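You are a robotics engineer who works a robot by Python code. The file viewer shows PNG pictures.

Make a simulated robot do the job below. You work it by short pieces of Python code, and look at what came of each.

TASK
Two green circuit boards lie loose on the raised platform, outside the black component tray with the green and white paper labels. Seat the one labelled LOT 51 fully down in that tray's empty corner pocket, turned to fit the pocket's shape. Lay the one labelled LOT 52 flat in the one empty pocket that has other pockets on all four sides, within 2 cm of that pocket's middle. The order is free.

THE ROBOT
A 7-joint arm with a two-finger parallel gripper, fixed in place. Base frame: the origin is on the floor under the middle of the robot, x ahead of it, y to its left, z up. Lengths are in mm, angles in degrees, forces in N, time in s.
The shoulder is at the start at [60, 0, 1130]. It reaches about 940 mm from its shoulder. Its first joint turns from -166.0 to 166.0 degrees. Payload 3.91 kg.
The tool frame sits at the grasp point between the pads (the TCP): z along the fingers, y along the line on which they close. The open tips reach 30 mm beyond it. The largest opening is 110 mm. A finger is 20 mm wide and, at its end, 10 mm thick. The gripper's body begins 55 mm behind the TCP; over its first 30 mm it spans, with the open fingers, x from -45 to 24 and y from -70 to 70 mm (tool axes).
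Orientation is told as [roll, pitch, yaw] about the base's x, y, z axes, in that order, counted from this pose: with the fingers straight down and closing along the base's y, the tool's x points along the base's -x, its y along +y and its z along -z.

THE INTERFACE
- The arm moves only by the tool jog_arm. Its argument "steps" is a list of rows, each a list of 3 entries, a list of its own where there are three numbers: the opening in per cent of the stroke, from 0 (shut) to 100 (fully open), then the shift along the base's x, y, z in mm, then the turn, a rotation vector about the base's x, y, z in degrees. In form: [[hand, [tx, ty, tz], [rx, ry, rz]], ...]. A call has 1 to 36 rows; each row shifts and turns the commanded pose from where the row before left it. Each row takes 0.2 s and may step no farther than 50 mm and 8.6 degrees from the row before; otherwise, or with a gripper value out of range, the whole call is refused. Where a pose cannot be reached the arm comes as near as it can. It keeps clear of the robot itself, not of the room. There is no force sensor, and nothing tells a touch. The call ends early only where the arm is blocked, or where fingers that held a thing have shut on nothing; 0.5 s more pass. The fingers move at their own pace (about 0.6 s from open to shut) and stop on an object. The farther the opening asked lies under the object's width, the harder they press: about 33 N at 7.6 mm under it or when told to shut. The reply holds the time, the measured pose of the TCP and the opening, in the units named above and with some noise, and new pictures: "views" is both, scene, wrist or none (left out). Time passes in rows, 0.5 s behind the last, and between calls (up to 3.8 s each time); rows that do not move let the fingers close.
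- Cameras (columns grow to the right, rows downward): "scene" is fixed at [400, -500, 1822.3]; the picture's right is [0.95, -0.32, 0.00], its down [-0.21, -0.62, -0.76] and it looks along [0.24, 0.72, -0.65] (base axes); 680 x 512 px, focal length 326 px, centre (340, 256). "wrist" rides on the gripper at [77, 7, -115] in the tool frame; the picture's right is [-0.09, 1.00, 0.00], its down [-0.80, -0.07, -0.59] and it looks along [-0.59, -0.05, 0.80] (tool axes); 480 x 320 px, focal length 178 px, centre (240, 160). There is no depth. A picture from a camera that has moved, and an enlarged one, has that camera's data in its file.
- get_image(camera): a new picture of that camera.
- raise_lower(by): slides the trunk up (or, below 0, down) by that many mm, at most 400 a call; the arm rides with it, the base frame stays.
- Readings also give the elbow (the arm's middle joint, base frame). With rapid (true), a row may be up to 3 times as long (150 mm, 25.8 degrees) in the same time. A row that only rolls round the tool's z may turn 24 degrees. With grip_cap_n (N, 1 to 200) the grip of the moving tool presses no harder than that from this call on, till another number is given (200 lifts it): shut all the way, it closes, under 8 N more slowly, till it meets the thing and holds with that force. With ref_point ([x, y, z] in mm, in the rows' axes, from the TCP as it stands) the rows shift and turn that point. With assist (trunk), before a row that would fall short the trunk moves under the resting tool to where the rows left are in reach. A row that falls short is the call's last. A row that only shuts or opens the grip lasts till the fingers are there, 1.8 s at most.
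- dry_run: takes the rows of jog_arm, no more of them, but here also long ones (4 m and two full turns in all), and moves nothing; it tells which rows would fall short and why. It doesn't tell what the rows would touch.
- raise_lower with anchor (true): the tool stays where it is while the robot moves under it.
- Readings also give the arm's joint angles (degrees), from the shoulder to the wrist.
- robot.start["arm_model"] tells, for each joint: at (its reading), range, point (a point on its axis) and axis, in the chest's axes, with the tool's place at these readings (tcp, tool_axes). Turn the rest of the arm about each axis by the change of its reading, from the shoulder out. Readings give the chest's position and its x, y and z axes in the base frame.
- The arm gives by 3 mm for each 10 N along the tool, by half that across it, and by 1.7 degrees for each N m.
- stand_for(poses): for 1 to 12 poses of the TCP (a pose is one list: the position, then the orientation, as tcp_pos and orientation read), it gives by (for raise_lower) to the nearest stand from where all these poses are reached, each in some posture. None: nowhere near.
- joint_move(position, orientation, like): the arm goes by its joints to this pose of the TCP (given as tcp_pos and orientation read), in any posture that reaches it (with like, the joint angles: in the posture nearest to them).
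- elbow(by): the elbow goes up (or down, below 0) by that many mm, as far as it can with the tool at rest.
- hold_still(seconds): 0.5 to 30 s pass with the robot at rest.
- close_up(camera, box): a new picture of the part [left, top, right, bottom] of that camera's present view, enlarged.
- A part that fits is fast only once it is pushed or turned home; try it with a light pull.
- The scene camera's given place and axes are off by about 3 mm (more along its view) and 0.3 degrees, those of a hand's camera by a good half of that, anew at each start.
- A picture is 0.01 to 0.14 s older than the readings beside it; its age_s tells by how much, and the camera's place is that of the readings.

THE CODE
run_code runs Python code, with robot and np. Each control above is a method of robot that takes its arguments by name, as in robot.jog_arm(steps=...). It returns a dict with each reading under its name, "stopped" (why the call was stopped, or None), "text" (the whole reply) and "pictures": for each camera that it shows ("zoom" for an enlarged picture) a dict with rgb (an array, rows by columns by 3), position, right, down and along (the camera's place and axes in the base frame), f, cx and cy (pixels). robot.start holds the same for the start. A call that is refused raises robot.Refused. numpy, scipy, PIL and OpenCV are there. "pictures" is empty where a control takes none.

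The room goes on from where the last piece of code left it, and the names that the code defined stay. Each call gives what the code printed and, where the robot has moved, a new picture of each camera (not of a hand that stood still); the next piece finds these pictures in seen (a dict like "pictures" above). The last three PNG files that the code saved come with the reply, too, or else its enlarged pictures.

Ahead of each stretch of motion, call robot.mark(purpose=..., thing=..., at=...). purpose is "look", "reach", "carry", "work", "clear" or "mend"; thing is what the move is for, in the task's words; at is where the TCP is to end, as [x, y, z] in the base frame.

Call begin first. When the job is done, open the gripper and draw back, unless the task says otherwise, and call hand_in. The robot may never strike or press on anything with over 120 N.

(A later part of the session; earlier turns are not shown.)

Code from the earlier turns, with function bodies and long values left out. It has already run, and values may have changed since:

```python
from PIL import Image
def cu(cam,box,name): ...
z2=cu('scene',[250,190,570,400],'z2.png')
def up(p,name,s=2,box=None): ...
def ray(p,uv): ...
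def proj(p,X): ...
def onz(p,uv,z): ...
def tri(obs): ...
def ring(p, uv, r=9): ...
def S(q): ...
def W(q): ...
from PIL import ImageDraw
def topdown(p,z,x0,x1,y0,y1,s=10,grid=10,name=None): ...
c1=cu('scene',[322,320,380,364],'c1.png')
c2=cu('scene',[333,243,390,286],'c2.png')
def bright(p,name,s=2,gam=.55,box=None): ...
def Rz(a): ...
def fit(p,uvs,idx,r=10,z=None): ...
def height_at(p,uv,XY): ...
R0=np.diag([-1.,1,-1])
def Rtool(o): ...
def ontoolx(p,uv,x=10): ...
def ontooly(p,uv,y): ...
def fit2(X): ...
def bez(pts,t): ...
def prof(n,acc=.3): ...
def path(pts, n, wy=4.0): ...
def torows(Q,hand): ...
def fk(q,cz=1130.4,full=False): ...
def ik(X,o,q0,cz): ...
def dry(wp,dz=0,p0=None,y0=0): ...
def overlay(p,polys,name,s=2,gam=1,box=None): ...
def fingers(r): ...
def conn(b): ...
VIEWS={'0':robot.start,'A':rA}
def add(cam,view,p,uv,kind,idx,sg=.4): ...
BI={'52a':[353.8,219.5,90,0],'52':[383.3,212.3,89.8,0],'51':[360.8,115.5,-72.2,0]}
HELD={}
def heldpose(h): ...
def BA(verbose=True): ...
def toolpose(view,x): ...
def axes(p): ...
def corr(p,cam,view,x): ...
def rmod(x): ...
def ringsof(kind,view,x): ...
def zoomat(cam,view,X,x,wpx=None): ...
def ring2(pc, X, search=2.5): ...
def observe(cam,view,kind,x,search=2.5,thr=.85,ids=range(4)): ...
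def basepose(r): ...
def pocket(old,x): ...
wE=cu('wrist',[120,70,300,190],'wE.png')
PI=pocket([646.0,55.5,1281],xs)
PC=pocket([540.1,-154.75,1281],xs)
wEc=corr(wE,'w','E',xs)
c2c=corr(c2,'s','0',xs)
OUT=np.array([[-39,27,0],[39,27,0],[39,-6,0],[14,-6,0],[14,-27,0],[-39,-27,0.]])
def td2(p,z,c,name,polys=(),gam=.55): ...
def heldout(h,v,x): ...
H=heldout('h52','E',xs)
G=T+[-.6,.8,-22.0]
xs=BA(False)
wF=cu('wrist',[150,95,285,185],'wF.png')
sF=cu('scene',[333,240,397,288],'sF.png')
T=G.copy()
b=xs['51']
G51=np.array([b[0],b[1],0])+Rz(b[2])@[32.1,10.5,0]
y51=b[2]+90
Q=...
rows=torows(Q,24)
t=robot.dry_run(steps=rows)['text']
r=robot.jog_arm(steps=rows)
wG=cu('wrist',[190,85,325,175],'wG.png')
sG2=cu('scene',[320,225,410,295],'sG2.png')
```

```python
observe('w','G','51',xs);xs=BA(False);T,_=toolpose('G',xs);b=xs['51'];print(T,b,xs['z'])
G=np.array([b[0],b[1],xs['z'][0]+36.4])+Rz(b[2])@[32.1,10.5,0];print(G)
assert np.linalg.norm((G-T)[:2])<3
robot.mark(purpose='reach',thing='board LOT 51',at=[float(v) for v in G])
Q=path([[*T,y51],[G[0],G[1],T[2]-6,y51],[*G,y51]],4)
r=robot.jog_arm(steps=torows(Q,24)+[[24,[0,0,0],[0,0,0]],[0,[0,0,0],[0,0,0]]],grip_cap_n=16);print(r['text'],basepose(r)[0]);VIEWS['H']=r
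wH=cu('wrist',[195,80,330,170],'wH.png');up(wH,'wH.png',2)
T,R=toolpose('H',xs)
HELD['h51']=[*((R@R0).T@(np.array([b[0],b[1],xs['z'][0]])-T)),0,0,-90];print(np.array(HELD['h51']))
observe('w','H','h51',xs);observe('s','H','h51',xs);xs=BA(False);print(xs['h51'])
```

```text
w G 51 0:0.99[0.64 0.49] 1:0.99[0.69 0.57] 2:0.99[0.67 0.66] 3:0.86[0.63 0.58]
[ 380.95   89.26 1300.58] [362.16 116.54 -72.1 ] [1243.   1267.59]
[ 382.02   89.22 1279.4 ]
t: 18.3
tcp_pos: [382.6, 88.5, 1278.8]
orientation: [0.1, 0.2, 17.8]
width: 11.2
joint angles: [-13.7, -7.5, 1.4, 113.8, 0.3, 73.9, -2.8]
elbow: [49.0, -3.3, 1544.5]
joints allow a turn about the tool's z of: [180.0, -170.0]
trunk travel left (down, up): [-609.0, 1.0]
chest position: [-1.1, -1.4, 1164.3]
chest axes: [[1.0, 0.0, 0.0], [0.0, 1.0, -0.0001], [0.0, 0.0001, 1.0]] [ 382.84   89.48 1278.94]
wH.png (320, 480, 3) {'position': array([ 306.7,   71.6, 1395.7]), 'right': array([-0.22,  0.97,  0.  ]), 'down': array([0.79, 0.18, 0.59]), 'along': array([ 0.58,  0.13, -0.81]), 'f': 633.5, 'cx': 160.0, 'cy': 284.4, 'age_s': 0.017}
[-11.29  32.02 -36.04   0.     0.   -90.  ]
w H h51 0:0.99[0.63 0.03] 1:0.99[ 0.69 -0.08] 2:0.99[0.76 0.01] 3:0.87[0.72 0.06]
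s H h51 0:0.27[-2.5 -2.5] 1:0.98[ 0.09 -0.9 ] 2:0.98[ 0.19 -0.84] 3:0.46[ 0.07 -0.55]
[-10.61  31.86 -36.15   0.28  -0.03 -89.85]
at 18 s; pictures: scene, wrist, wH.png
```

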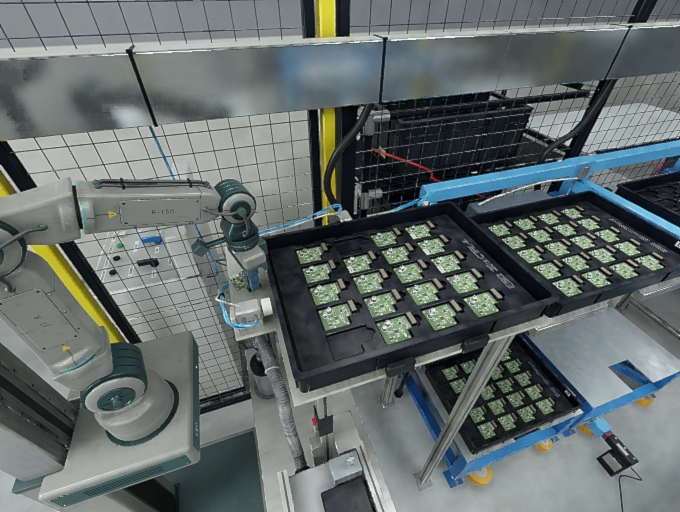

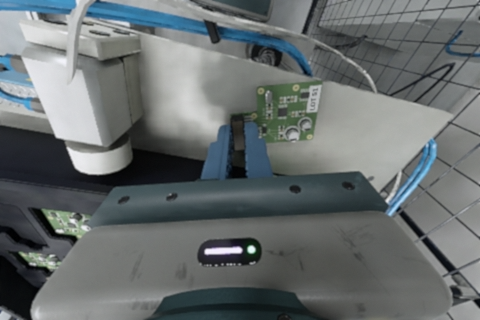

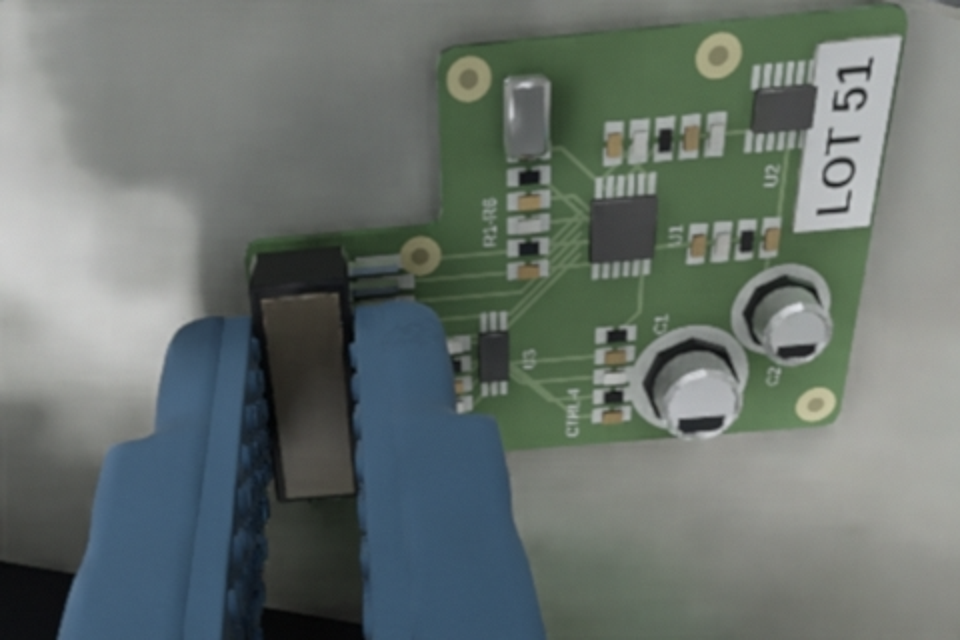

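```python
def pocket(old,x):
    uv=proj(z2,np.array(old,float));return onz(corr(z2,'s','0',x),uv,x['z'][1]+6.5)
PC=pocket([540.1,-154.75,1281],xs);T,_=toolpose('H',xs);yg=89.8
G=np.array([PC[0],PC[1],xs['z'][1]])-Rz(yg)@xs['h51'][:3];print(PC,G)
Q=path([[*T,y51],[T[0],T[1],1362,y51],[T[0]+3,T[1]-4,1390,y51+2],[480,-30,1392,55],[G[0]-10,G[1]+10,1385,yg-2],[G[0],G[1],1355,yg],[G[0],G[1],G[2]+20,yg]],17);print(Q)
rows=torows(Q,0);t=robot.dry_run(steps=rows)['text'];print(t);assert 'every row' in t
robot.mark(purpose='carry',thing='board LOT 51',at=[float(v) for v in G])
r=robot.jog_arm(steps=rows);print(r['text'],basepose(r)[0]);VIEWS['I']=r
wI=cu('wrist',[180,55,345,165],'wI.png');bright(wI,'wI.png',2,.7)
sI=cu('scene',[305,295,395,370],'sI.png');bright(sI,'sI.png',2,.7);
```

```text
[ 543.39 -147.96 1274.26] [ 575.29 -137.45 1303.91]
[[ 382.41   89.3  1278.79   17.84]
 [ 382.42   89.3  1284.94   17.85]
 [ 382.48   89.22 1302.78   17.88]
 [ 382.95   88.62 1330.62   18.12]
 [ 386.27   84.49 1364.75   19.58]
 [ 400.96   66.44 1383.56   25.41]
 [ 419.17   44.21 1388.32   32.32]
 [ 437.63   21.82 1390.19   39.26]
 [ 456.17   -0.48 1390.76   46.22]
 [ 474.73  -22.62 1390.6    53.2 ]
 [ 493.31  -44.51 1389.93   60.23]
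 [ 511.92  -66.17 1388.58   67.29]
 [ 530.6   -87.66 1385.95   74.35]
 [ 548.99 -108.56 1380.77   81.18]
 [ 565.22 -126.65 1369.42   86.83]
 [ 573.78 -135.89 1347.68   89.43]
 [ 575.21 -137.38 1330.05   89.78]
 [ 575.29 -137.45 1323.91   89.8 ]]
every row is in reach
t: 22.2
tcp_pos: [574.7, -137.8, 1324.9]
orientation: [-0.1, -0.2, 90.2]
width: 11.2
joint angles: [8.8, 23.1, -9.6, 68.4, 3.9, 88.9, -107.9]
elbow: [239.0, -32.6, 1499.4]
joints allow a turn about the tool's z of: [310.0, -70.0]
trunk travel left (down, up): [-609.0, 1.0]
chest position: [-1.1, -1.4, 1164.3]
chest axes: [[1.0, 0.0, 0.0], [0.0, 1.0, -0.0001], [0.0, 0.0001, 1.0]] [ 575.41 -136.82 1324.73]
wI.png (320, 480, 3) {'position': array([ 568.5, -214.9, 1440. ]), 'right': array([-1.  ,  0.09,  0.  ]), 'down': array([0.07, 0.8 , 0.6 ]), 'along': array([ 0.05,  0.59, -0.8 ]), 'f': 518.3, 'cx': 174.5, 'cy': 305.5, 'age_s': 0.038}
sI.png (512, 680, 3) {'position': array([ 400. , -500. , 1822.3]), 'right': array([ 0.95, -0.32,  0.  ]), 'down': array([-0.21, -0.62, -0.76]), 'along': array([ 0.24,  0.72, -0.65]), 'f': 2225.3, 'cx': 271.7, 'cy': -266.2, 'age_s': 0.072}
at 22 s; pictures: scene, wrist, wI.png, sI.png
```

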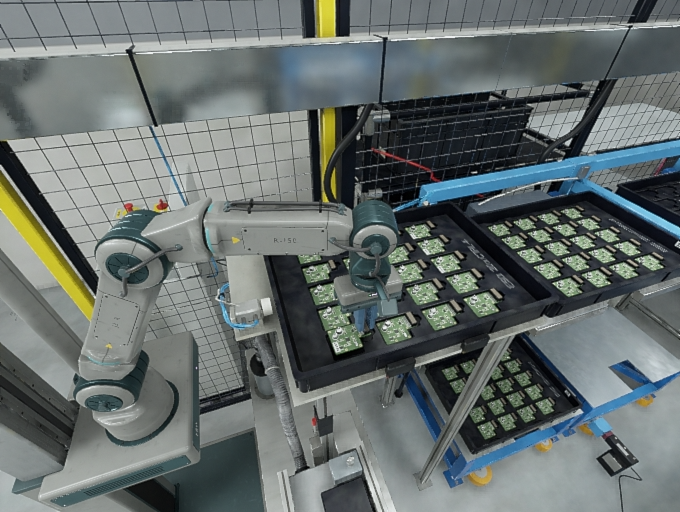

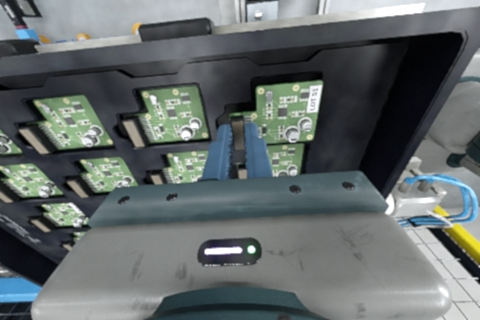

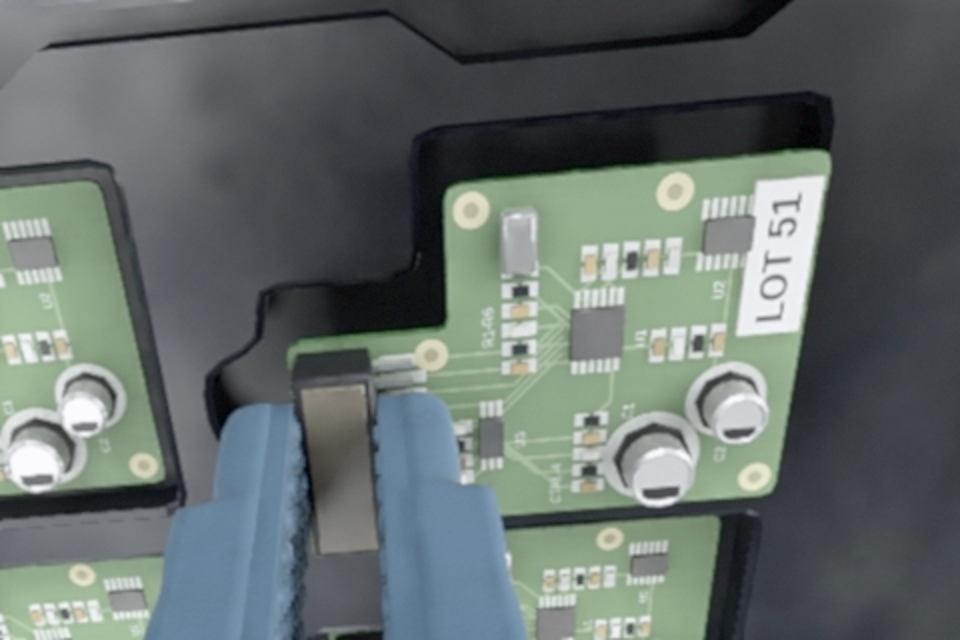

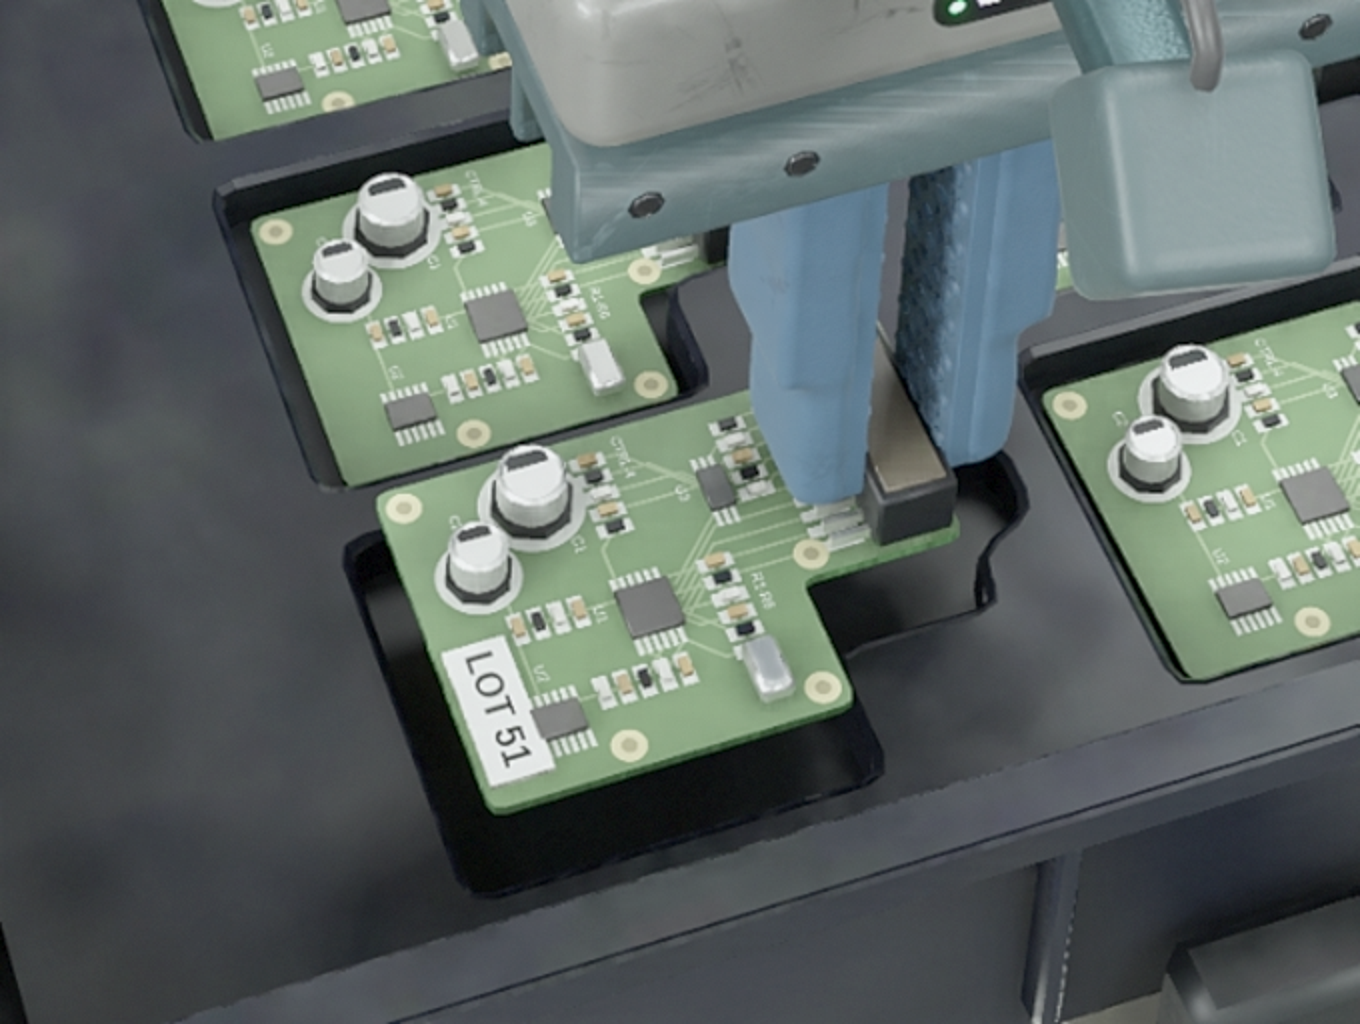

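```python
for nm in ('t10','t11','t01','h51'): observe('w','I',nm,xs)
observe('s','I','h51',xs)
xs=BA(False);print(xs['z'],xs['h51'],toolpose('I',xs)[0]);H=heldout('h51','I',xs);print(H)
PC=pocket([540.1,-154.75,1281],xs);print(PC)
td2(corr(wI,'w','I',xs),PC[2],PC,'a.png',[(H,(255,255,0))]);td2(corr(c1,'s','0',xs),PC[2],PC,'b.png',[(H,(255,255,0))])
```

```text
w I t10 0:0.99[-0.23  0.54] 1:0.99[-0.06  0.39] 2:0.98[0.03 0.45] 3:0.88[0.04 0.56]
w I t11 0:0.30[-1.74  1.37] 1:0.98[-0.1   0.55] 2:0.98[-0.04  0.6 ] 3:0.88[-0.03  0.68]
w I t01 0:0.32[1.03 0.25] 1:0.99[-0.5   0.33] 2:0.28[-2.01 -1.42] 3:0.32[-2.02 -1.55]
w I h51 0:0.99[0.  0.1] 1:0.99[-0.03  0.1 ] 2:0.98[0.01 0.07] 3:0.90[0.05 0.08]
s I h51 0:0.99[ 0.22 -0.35] 1:0.99[ 0.18 -0.43] 2:0.98[ 0.19 -0.48] 3:0.90[ 0.23 -0.49]
[1243.26 1267.99] [-10.62  31.7  -36.04   0.27   0.   -89.86] [ 575.51 -136.86 1324.41]
[[ 504.7  -120.64 1288.56]
 [ 582.7  -120.25 1288.55]
 [ 582.86 -153.25 1288.28]
 [ 557.86 -153.37 1288.29]
 [ 557.97 -174.37 1288.11]
 [ 504.97 -174.63 1288.12]]
[ 543.31 -147.83 1274.49]
at 22 s; pictures: a.png, b.png
```

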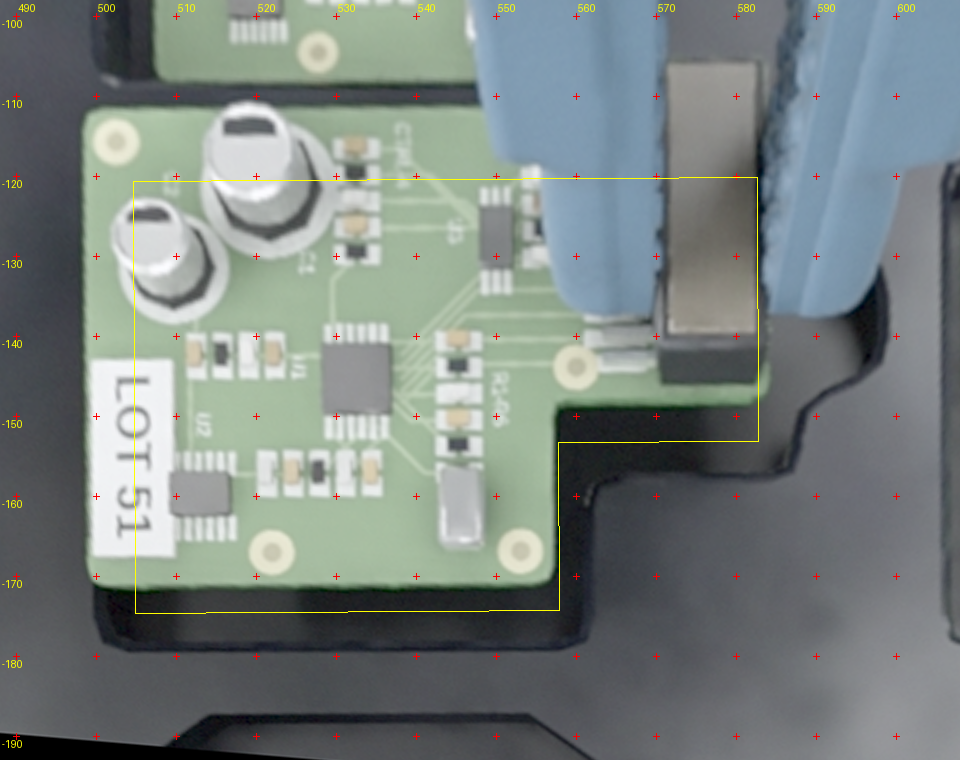

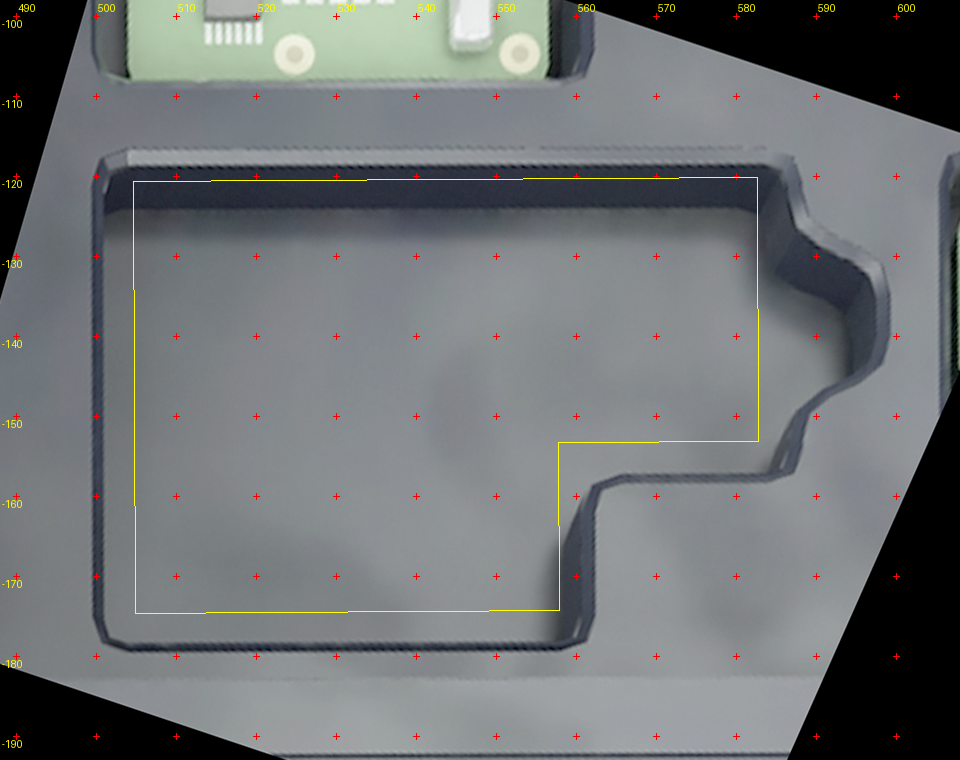

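```python
T,_=toolpose('I',xs);G=T+[-.5,-.6,-21.2]
robot.mark(purpose='carry',thing='board LOT 51',at=[float(v) for v in G])
Q=path([[*T,0],[G[0],G[1],T[2]-6,-.3],[*G,-.3]],5)
r=robot.jog_arm(steps=torows(Q,0));print(r['text'],basepose(r)[0],G);VIEWS['J']=r
HELD['j51']=list(xs['h51'])
for nm in ('t10','t11','j51'): observe('w','J',nm,xs)
observe('s','J','j51',xs)
xs=BA(False);print(xs['z'],xs['h51'],xs['j51'],toolpose('J',xs)[0]);print(heldout('j51','J',xs))
wJ=cu('wrist',[180,55,345,165],'wJ.png');bright(wJ,'wJ.png',2,.7)
sJ=cu('scene',[305,295,395,370],'sJ.png');bright(sJ,'sJ.png',2,.7);
```

```text
t: 23.6
tcp_pos: [574.8, -138.7, 1304.5]
orientation: [0.0, 0.0, 89.5]
width: 11.2
joint angles: [8.8, 22.9, -9.6, 72.0, 3.8, 85.4, -107.5]
elbow: [238.7, -34.5, 1502.3]
joints allow a turn about the tool's z of: [320.0, -70.0]
trunk travel left (down, up): [-609.0, 1.0]
chest position: [-1.2, -1.4, 1164.4]
chest axes: [[1.0, 0.0, 0.0001], [0.0, 1.0, -0.0001], [-0.0001, 0.0001, 1.0]] [ 575.41 -138.24 1304.49] [ 575.01 -137.46 1303.21]
w J t10 0:0.99[0.13 0.13] 1:0.98[ 0.14 -0.05] 2:0.98[ 0.22 -0.09] 3:0.88[ 0.27 -0.01]
w J t11 0:0.18[-2.34  0.64] 1:0.96[0.24 0.14] 2:0.95[0.29 0.15] 3:0.86[ 0.36 -0.01]
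w J j51 0:0.99[-0.03  0.13] 1:0.99[-0.08  0.1 ] 2:0.97[-0.04  0.05] 3:0.90[-0.02  0.08]
s J j51 0:0.99[-0.05 -0.18] 1:0.98[-0.03 -0.18] 2:0.98[-0.05 -0.18] 3:0.89[-0.1  -0.18]
[1243.25 1268.05] [-10.61  31.71 -36.06   0.27  -0.   -89.85] [-10.59  31.72 -35.95   0.22   0.04 -89.9 ] [ 575.39 -138.24 1304.21]
[[ 504.75 -121.36 1268.41]
 [ 582.74 -121.78 1268.36]
 [ 582.57 -154.78 1268.2 ]
 [ 557.57 -154.64 1268.21]
 [ 557.46 -175.64 1268.11]
 [ 504.46 -175.36 1268.14]]
wJ.png (320, 480, 3) {'position': array([ 566.8, -216.2, 1421.1]), 'right': array([-1.  ,  0.09, -0.  ]), 'down': array([0.07, 0.8 , 0.6 ]), 'along': array([ 0.06,  0.59, -0.8 ]), 'f': 518.3, 'cx': 174.5, 'cy': 305.5, 'age_s': 0.024}
sJ.png (512, 680, 3) {'position': array([ 400. , -500. , 1822.3]), 'right': array([ 0.95, -0.32,  0.  ]), 'down': array([-0.21, -0.62, -0.76]), 'along': array([ 0.24,  0.72, -0.65]), 'f': 2225.3, 'cx': 271.7, 'cy': -266.2, 'age_s': 0.057}
at 24 s; pictures: scene, wrist, wJ.png, sJ.png
```

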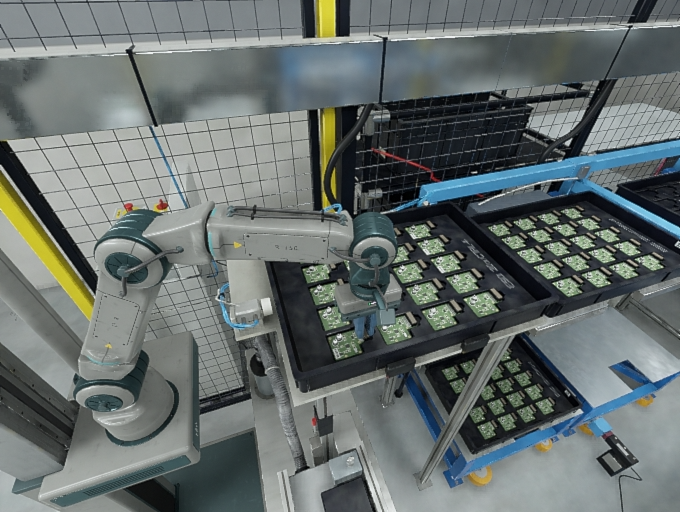

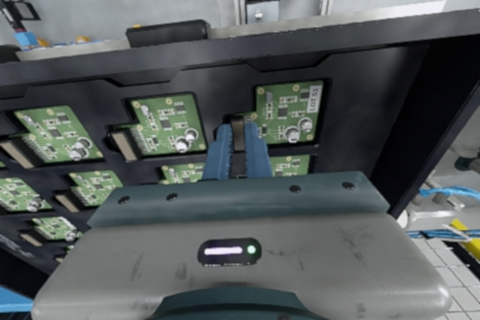

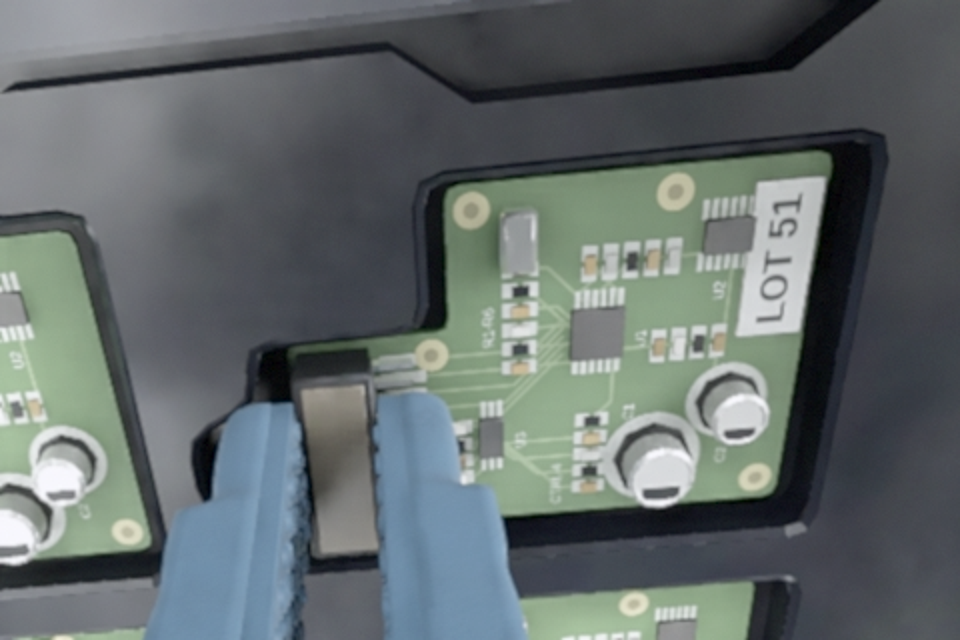

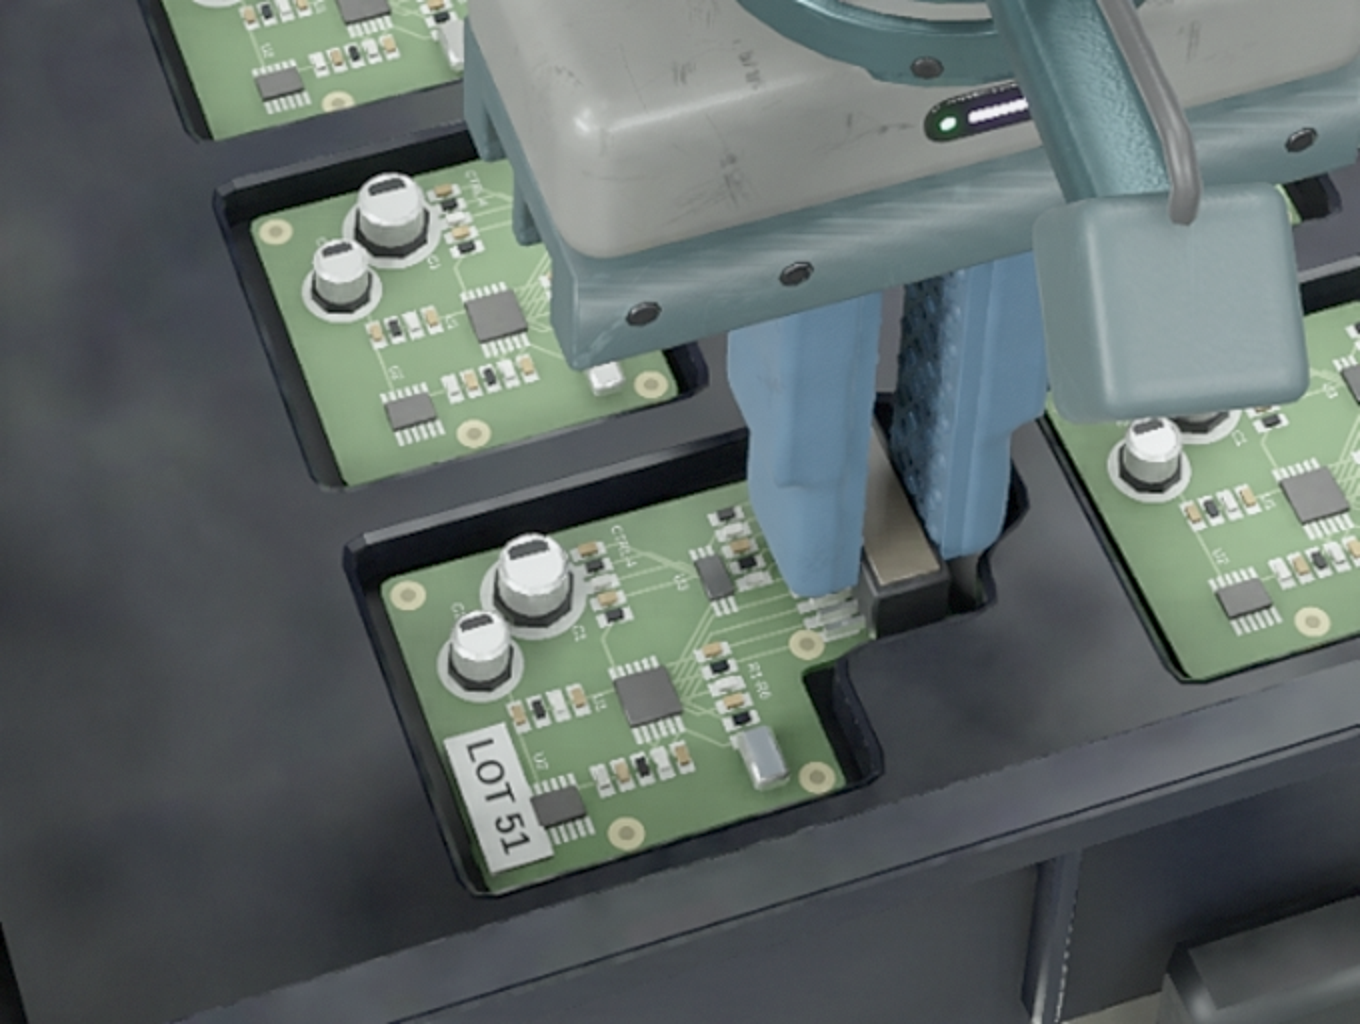

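```python
T=G.copy();E=[535.,-130.,1415.]
Q=path([[*T,0],[T[0],T[1],1345,0],[T[0]-10,T[1]+2,1385,0],[*E,0]],6)
rows=[[24,[0,0,0],[0,0,0]]]+torows(Q,[24,30,50,75,100,100]);t=robot.dry_run(steps=rows)['text'];print(t);assert 'every row' in t
robot.mark(purpose='clear',thing='board LOT 51',at=E)
r=robot.jog_arm(steps=rows);print(r['text']);VIEWS['K']=r
Tk,Rk=toolpose('K',xs)
HELD['k51']=[*((Rk@R0).T@(np.array([543.6,-148.5,1268.1])-Tk)),0,0,-90]
for nm in ('t10','t11','t01','k51'): observe('w','K',nm,xs)
observe('s','K','k51',xs)
BI['p52']=[650,63,0,1];observe('s','K','p52',xs,thr=.7)
xs=BA(False);print(xs['z'],heldout('k51','K',xs),xs['p52'],pocket([646.0,55.5,1281],xs))
wK=cu('wrist',[150,40,330,160],'wK.png');bright(wK,'wK.png',2,.7)
sK=cu('scene',[305,295,395,370],'sK.png')
sK2=cu('scene',[250,190,570,400],'sK2.png')
```

```text
every row is in reach
t: 25.7
tcp_pos: [535.2, -131.5, 1415.7]
orientation: [-0.1, 0.1, 89.5]
width: 110.1
joint angles: [9.6, 18.8, -9.2, 59.4, 3.0, 101.8, -107.3]
elbow: [214.0, -31.3, 1515.8]
joints allow a turn about the tool's z of: [300.0, -70.0]
trunk travel left (down, up): [-609.0, 1.0]
chest position: [-0.9, -1.5, 1164.3]
chest axes: [[1.0, 0.0, -0.0002], [0.0, 1.0, 0.0], [0.0002, 0.0, 1.0]]
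w K t10 0:0.99[-0.09 -0.46] 1:0.99[-0.12 -0.47] 2:0.99[-0.16 -0.49] 3:0.88[-0.14 -0.48]
w K t11 0:0.99[-0.06 -0.68] 1:0.98[-0.07 -0.57] 2:0.98[-0.14 -0.59] 3:0.35[ 2.5 -2.3]
w K t01 0:0.99[ 0.04 -0.57] 1:0.98[ 0.03 -0.47] 2:0.99[-0.02 -0.49] 3:0.88[ 0.01 -0.49]
w K k51 0:0.99[-0.13 -0.44] 1:0.99[-0.02 -0.44] 2:0.99[-0.06 -0.38] 3:0.88[-0.12 -0.36]
s K k51 0:0.98[ 0.03 -0.04] 1:0.97[ 0.11 -0.13] 2:0.96[ 0.1  -0.05] 3:0.89[ 0.07 -0.  ]
s K p52 0:0.39[-0.34  2.25] 1:0.40[2.5 2.5] 2:0.39[-0.1 -2.5] 3:0.33[-0.03 -0.61]
Traceback (most recent call last):
  File "code35", line 11, in <module>
    xs=BA(False);print(xs['z'],heldout('k51','K',xs),xs['p52'],pocket([646.0,55.5,1281],xs))
  File "code19", line 22, in BA
    s=least_squares(f,np.concatenate([x0[k] for k in keys]));x=un(s.x);sd=un(np.sqrt(np.diag(np.linalg.inv(s.jac.T@s.jac))))
                                                                                             ~~~~~~~~~~~~~^^^^^^^^^^^^^^^
numpy.linalg.LinAlgError: Singular matrix
at 26 s; pictures: scene, wrist, 120_zoom.png, 121_zoom.png, 122_zoom.png
```

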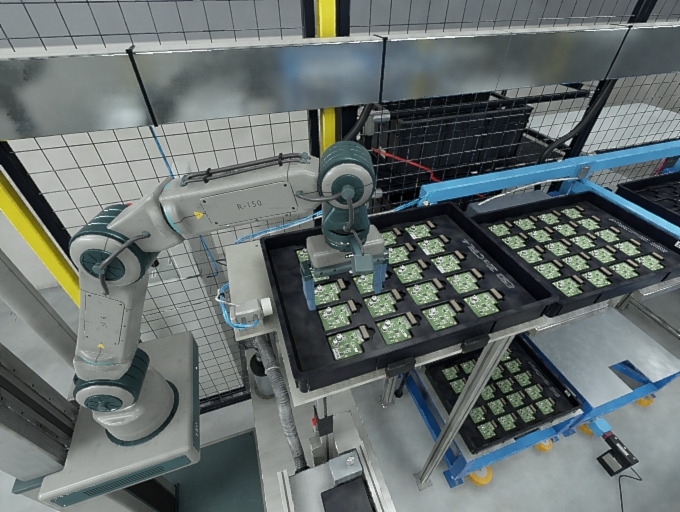

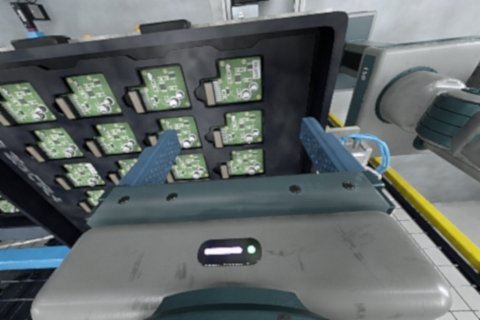

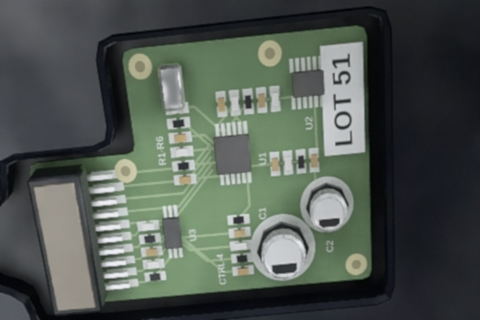

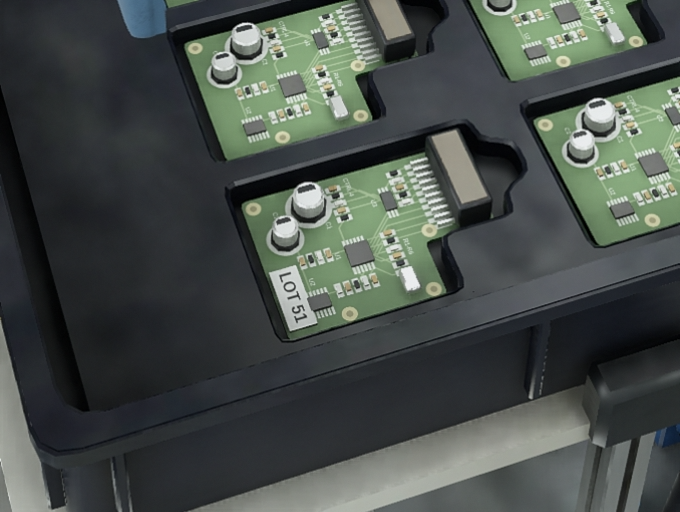

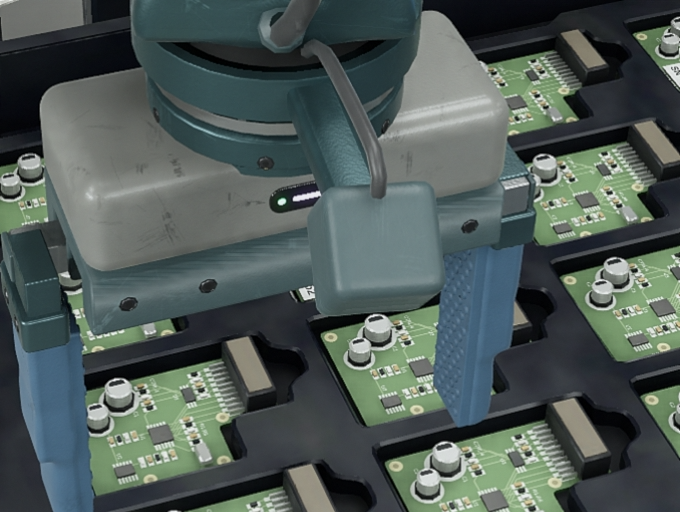

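```python
pc=corr(sG2,'s','G',xs)
for i,X in enumerate(ringsof('p52','G',xs)):
    uv,sc,d=ring2(pc,X);print(i,round(float(sc),2),d)
    if sc>.8:add('s','G',sG2,uv,'p52',i)
xs=BA(False);print(xs['z'],heldout('k51','K',xs),xs['p52'],pocket([646.0,55.5,1281],xs))
now=cu('scene',[320,225,410,295],'n.png')
Image.fromarray(np.hstack([p['rgb'][270:400,170:330] for p in (sG2,now)])).resize((1280,520),Image.BICUBIC).save('n.png')
```

```text
0 0.98 [-0.32  0.43]
1 0.55 [-0.22  1.16]
2 0.53 [-0.26  1.21]
3 0.87 [-0.29  0.58]
[1243.22 1268.01] [[ 504.71 -121.35 1268.11]
 [ 582.71 -121.72 1268.17]
 [ 582.55 -154.72 1268.07]
 [ 557.55 -154.6  1268.05]
 [ 557.45 -175.6  1267.98]
 [ 504.45 -175.35 1267.94]] [649.73  63.5    0.14] [ 648.83   63.68 1274.51]
n.png (512, 680, 3) {'position': array([ 400. , -500. , 1822.3]), 'right': array([ 0.95, -0.32,  0.  ]), 'down': array([-0.21, -0.62, -0.76]), 'along': array([ 0.24,  0.72, -0.65]), 'f': 2384.2, 'cx': 157.1, 'cy': 226.7, 'age_s': 0.093}
at 26 s; pictures: n.png
```

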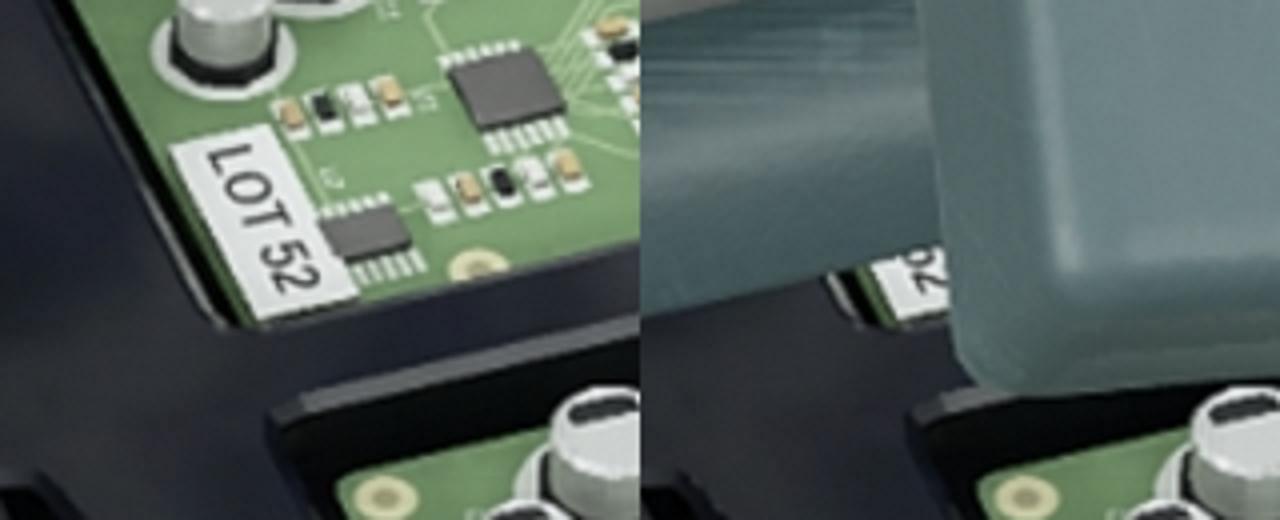

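Request:
hand_in()

```text
Handed in.
```

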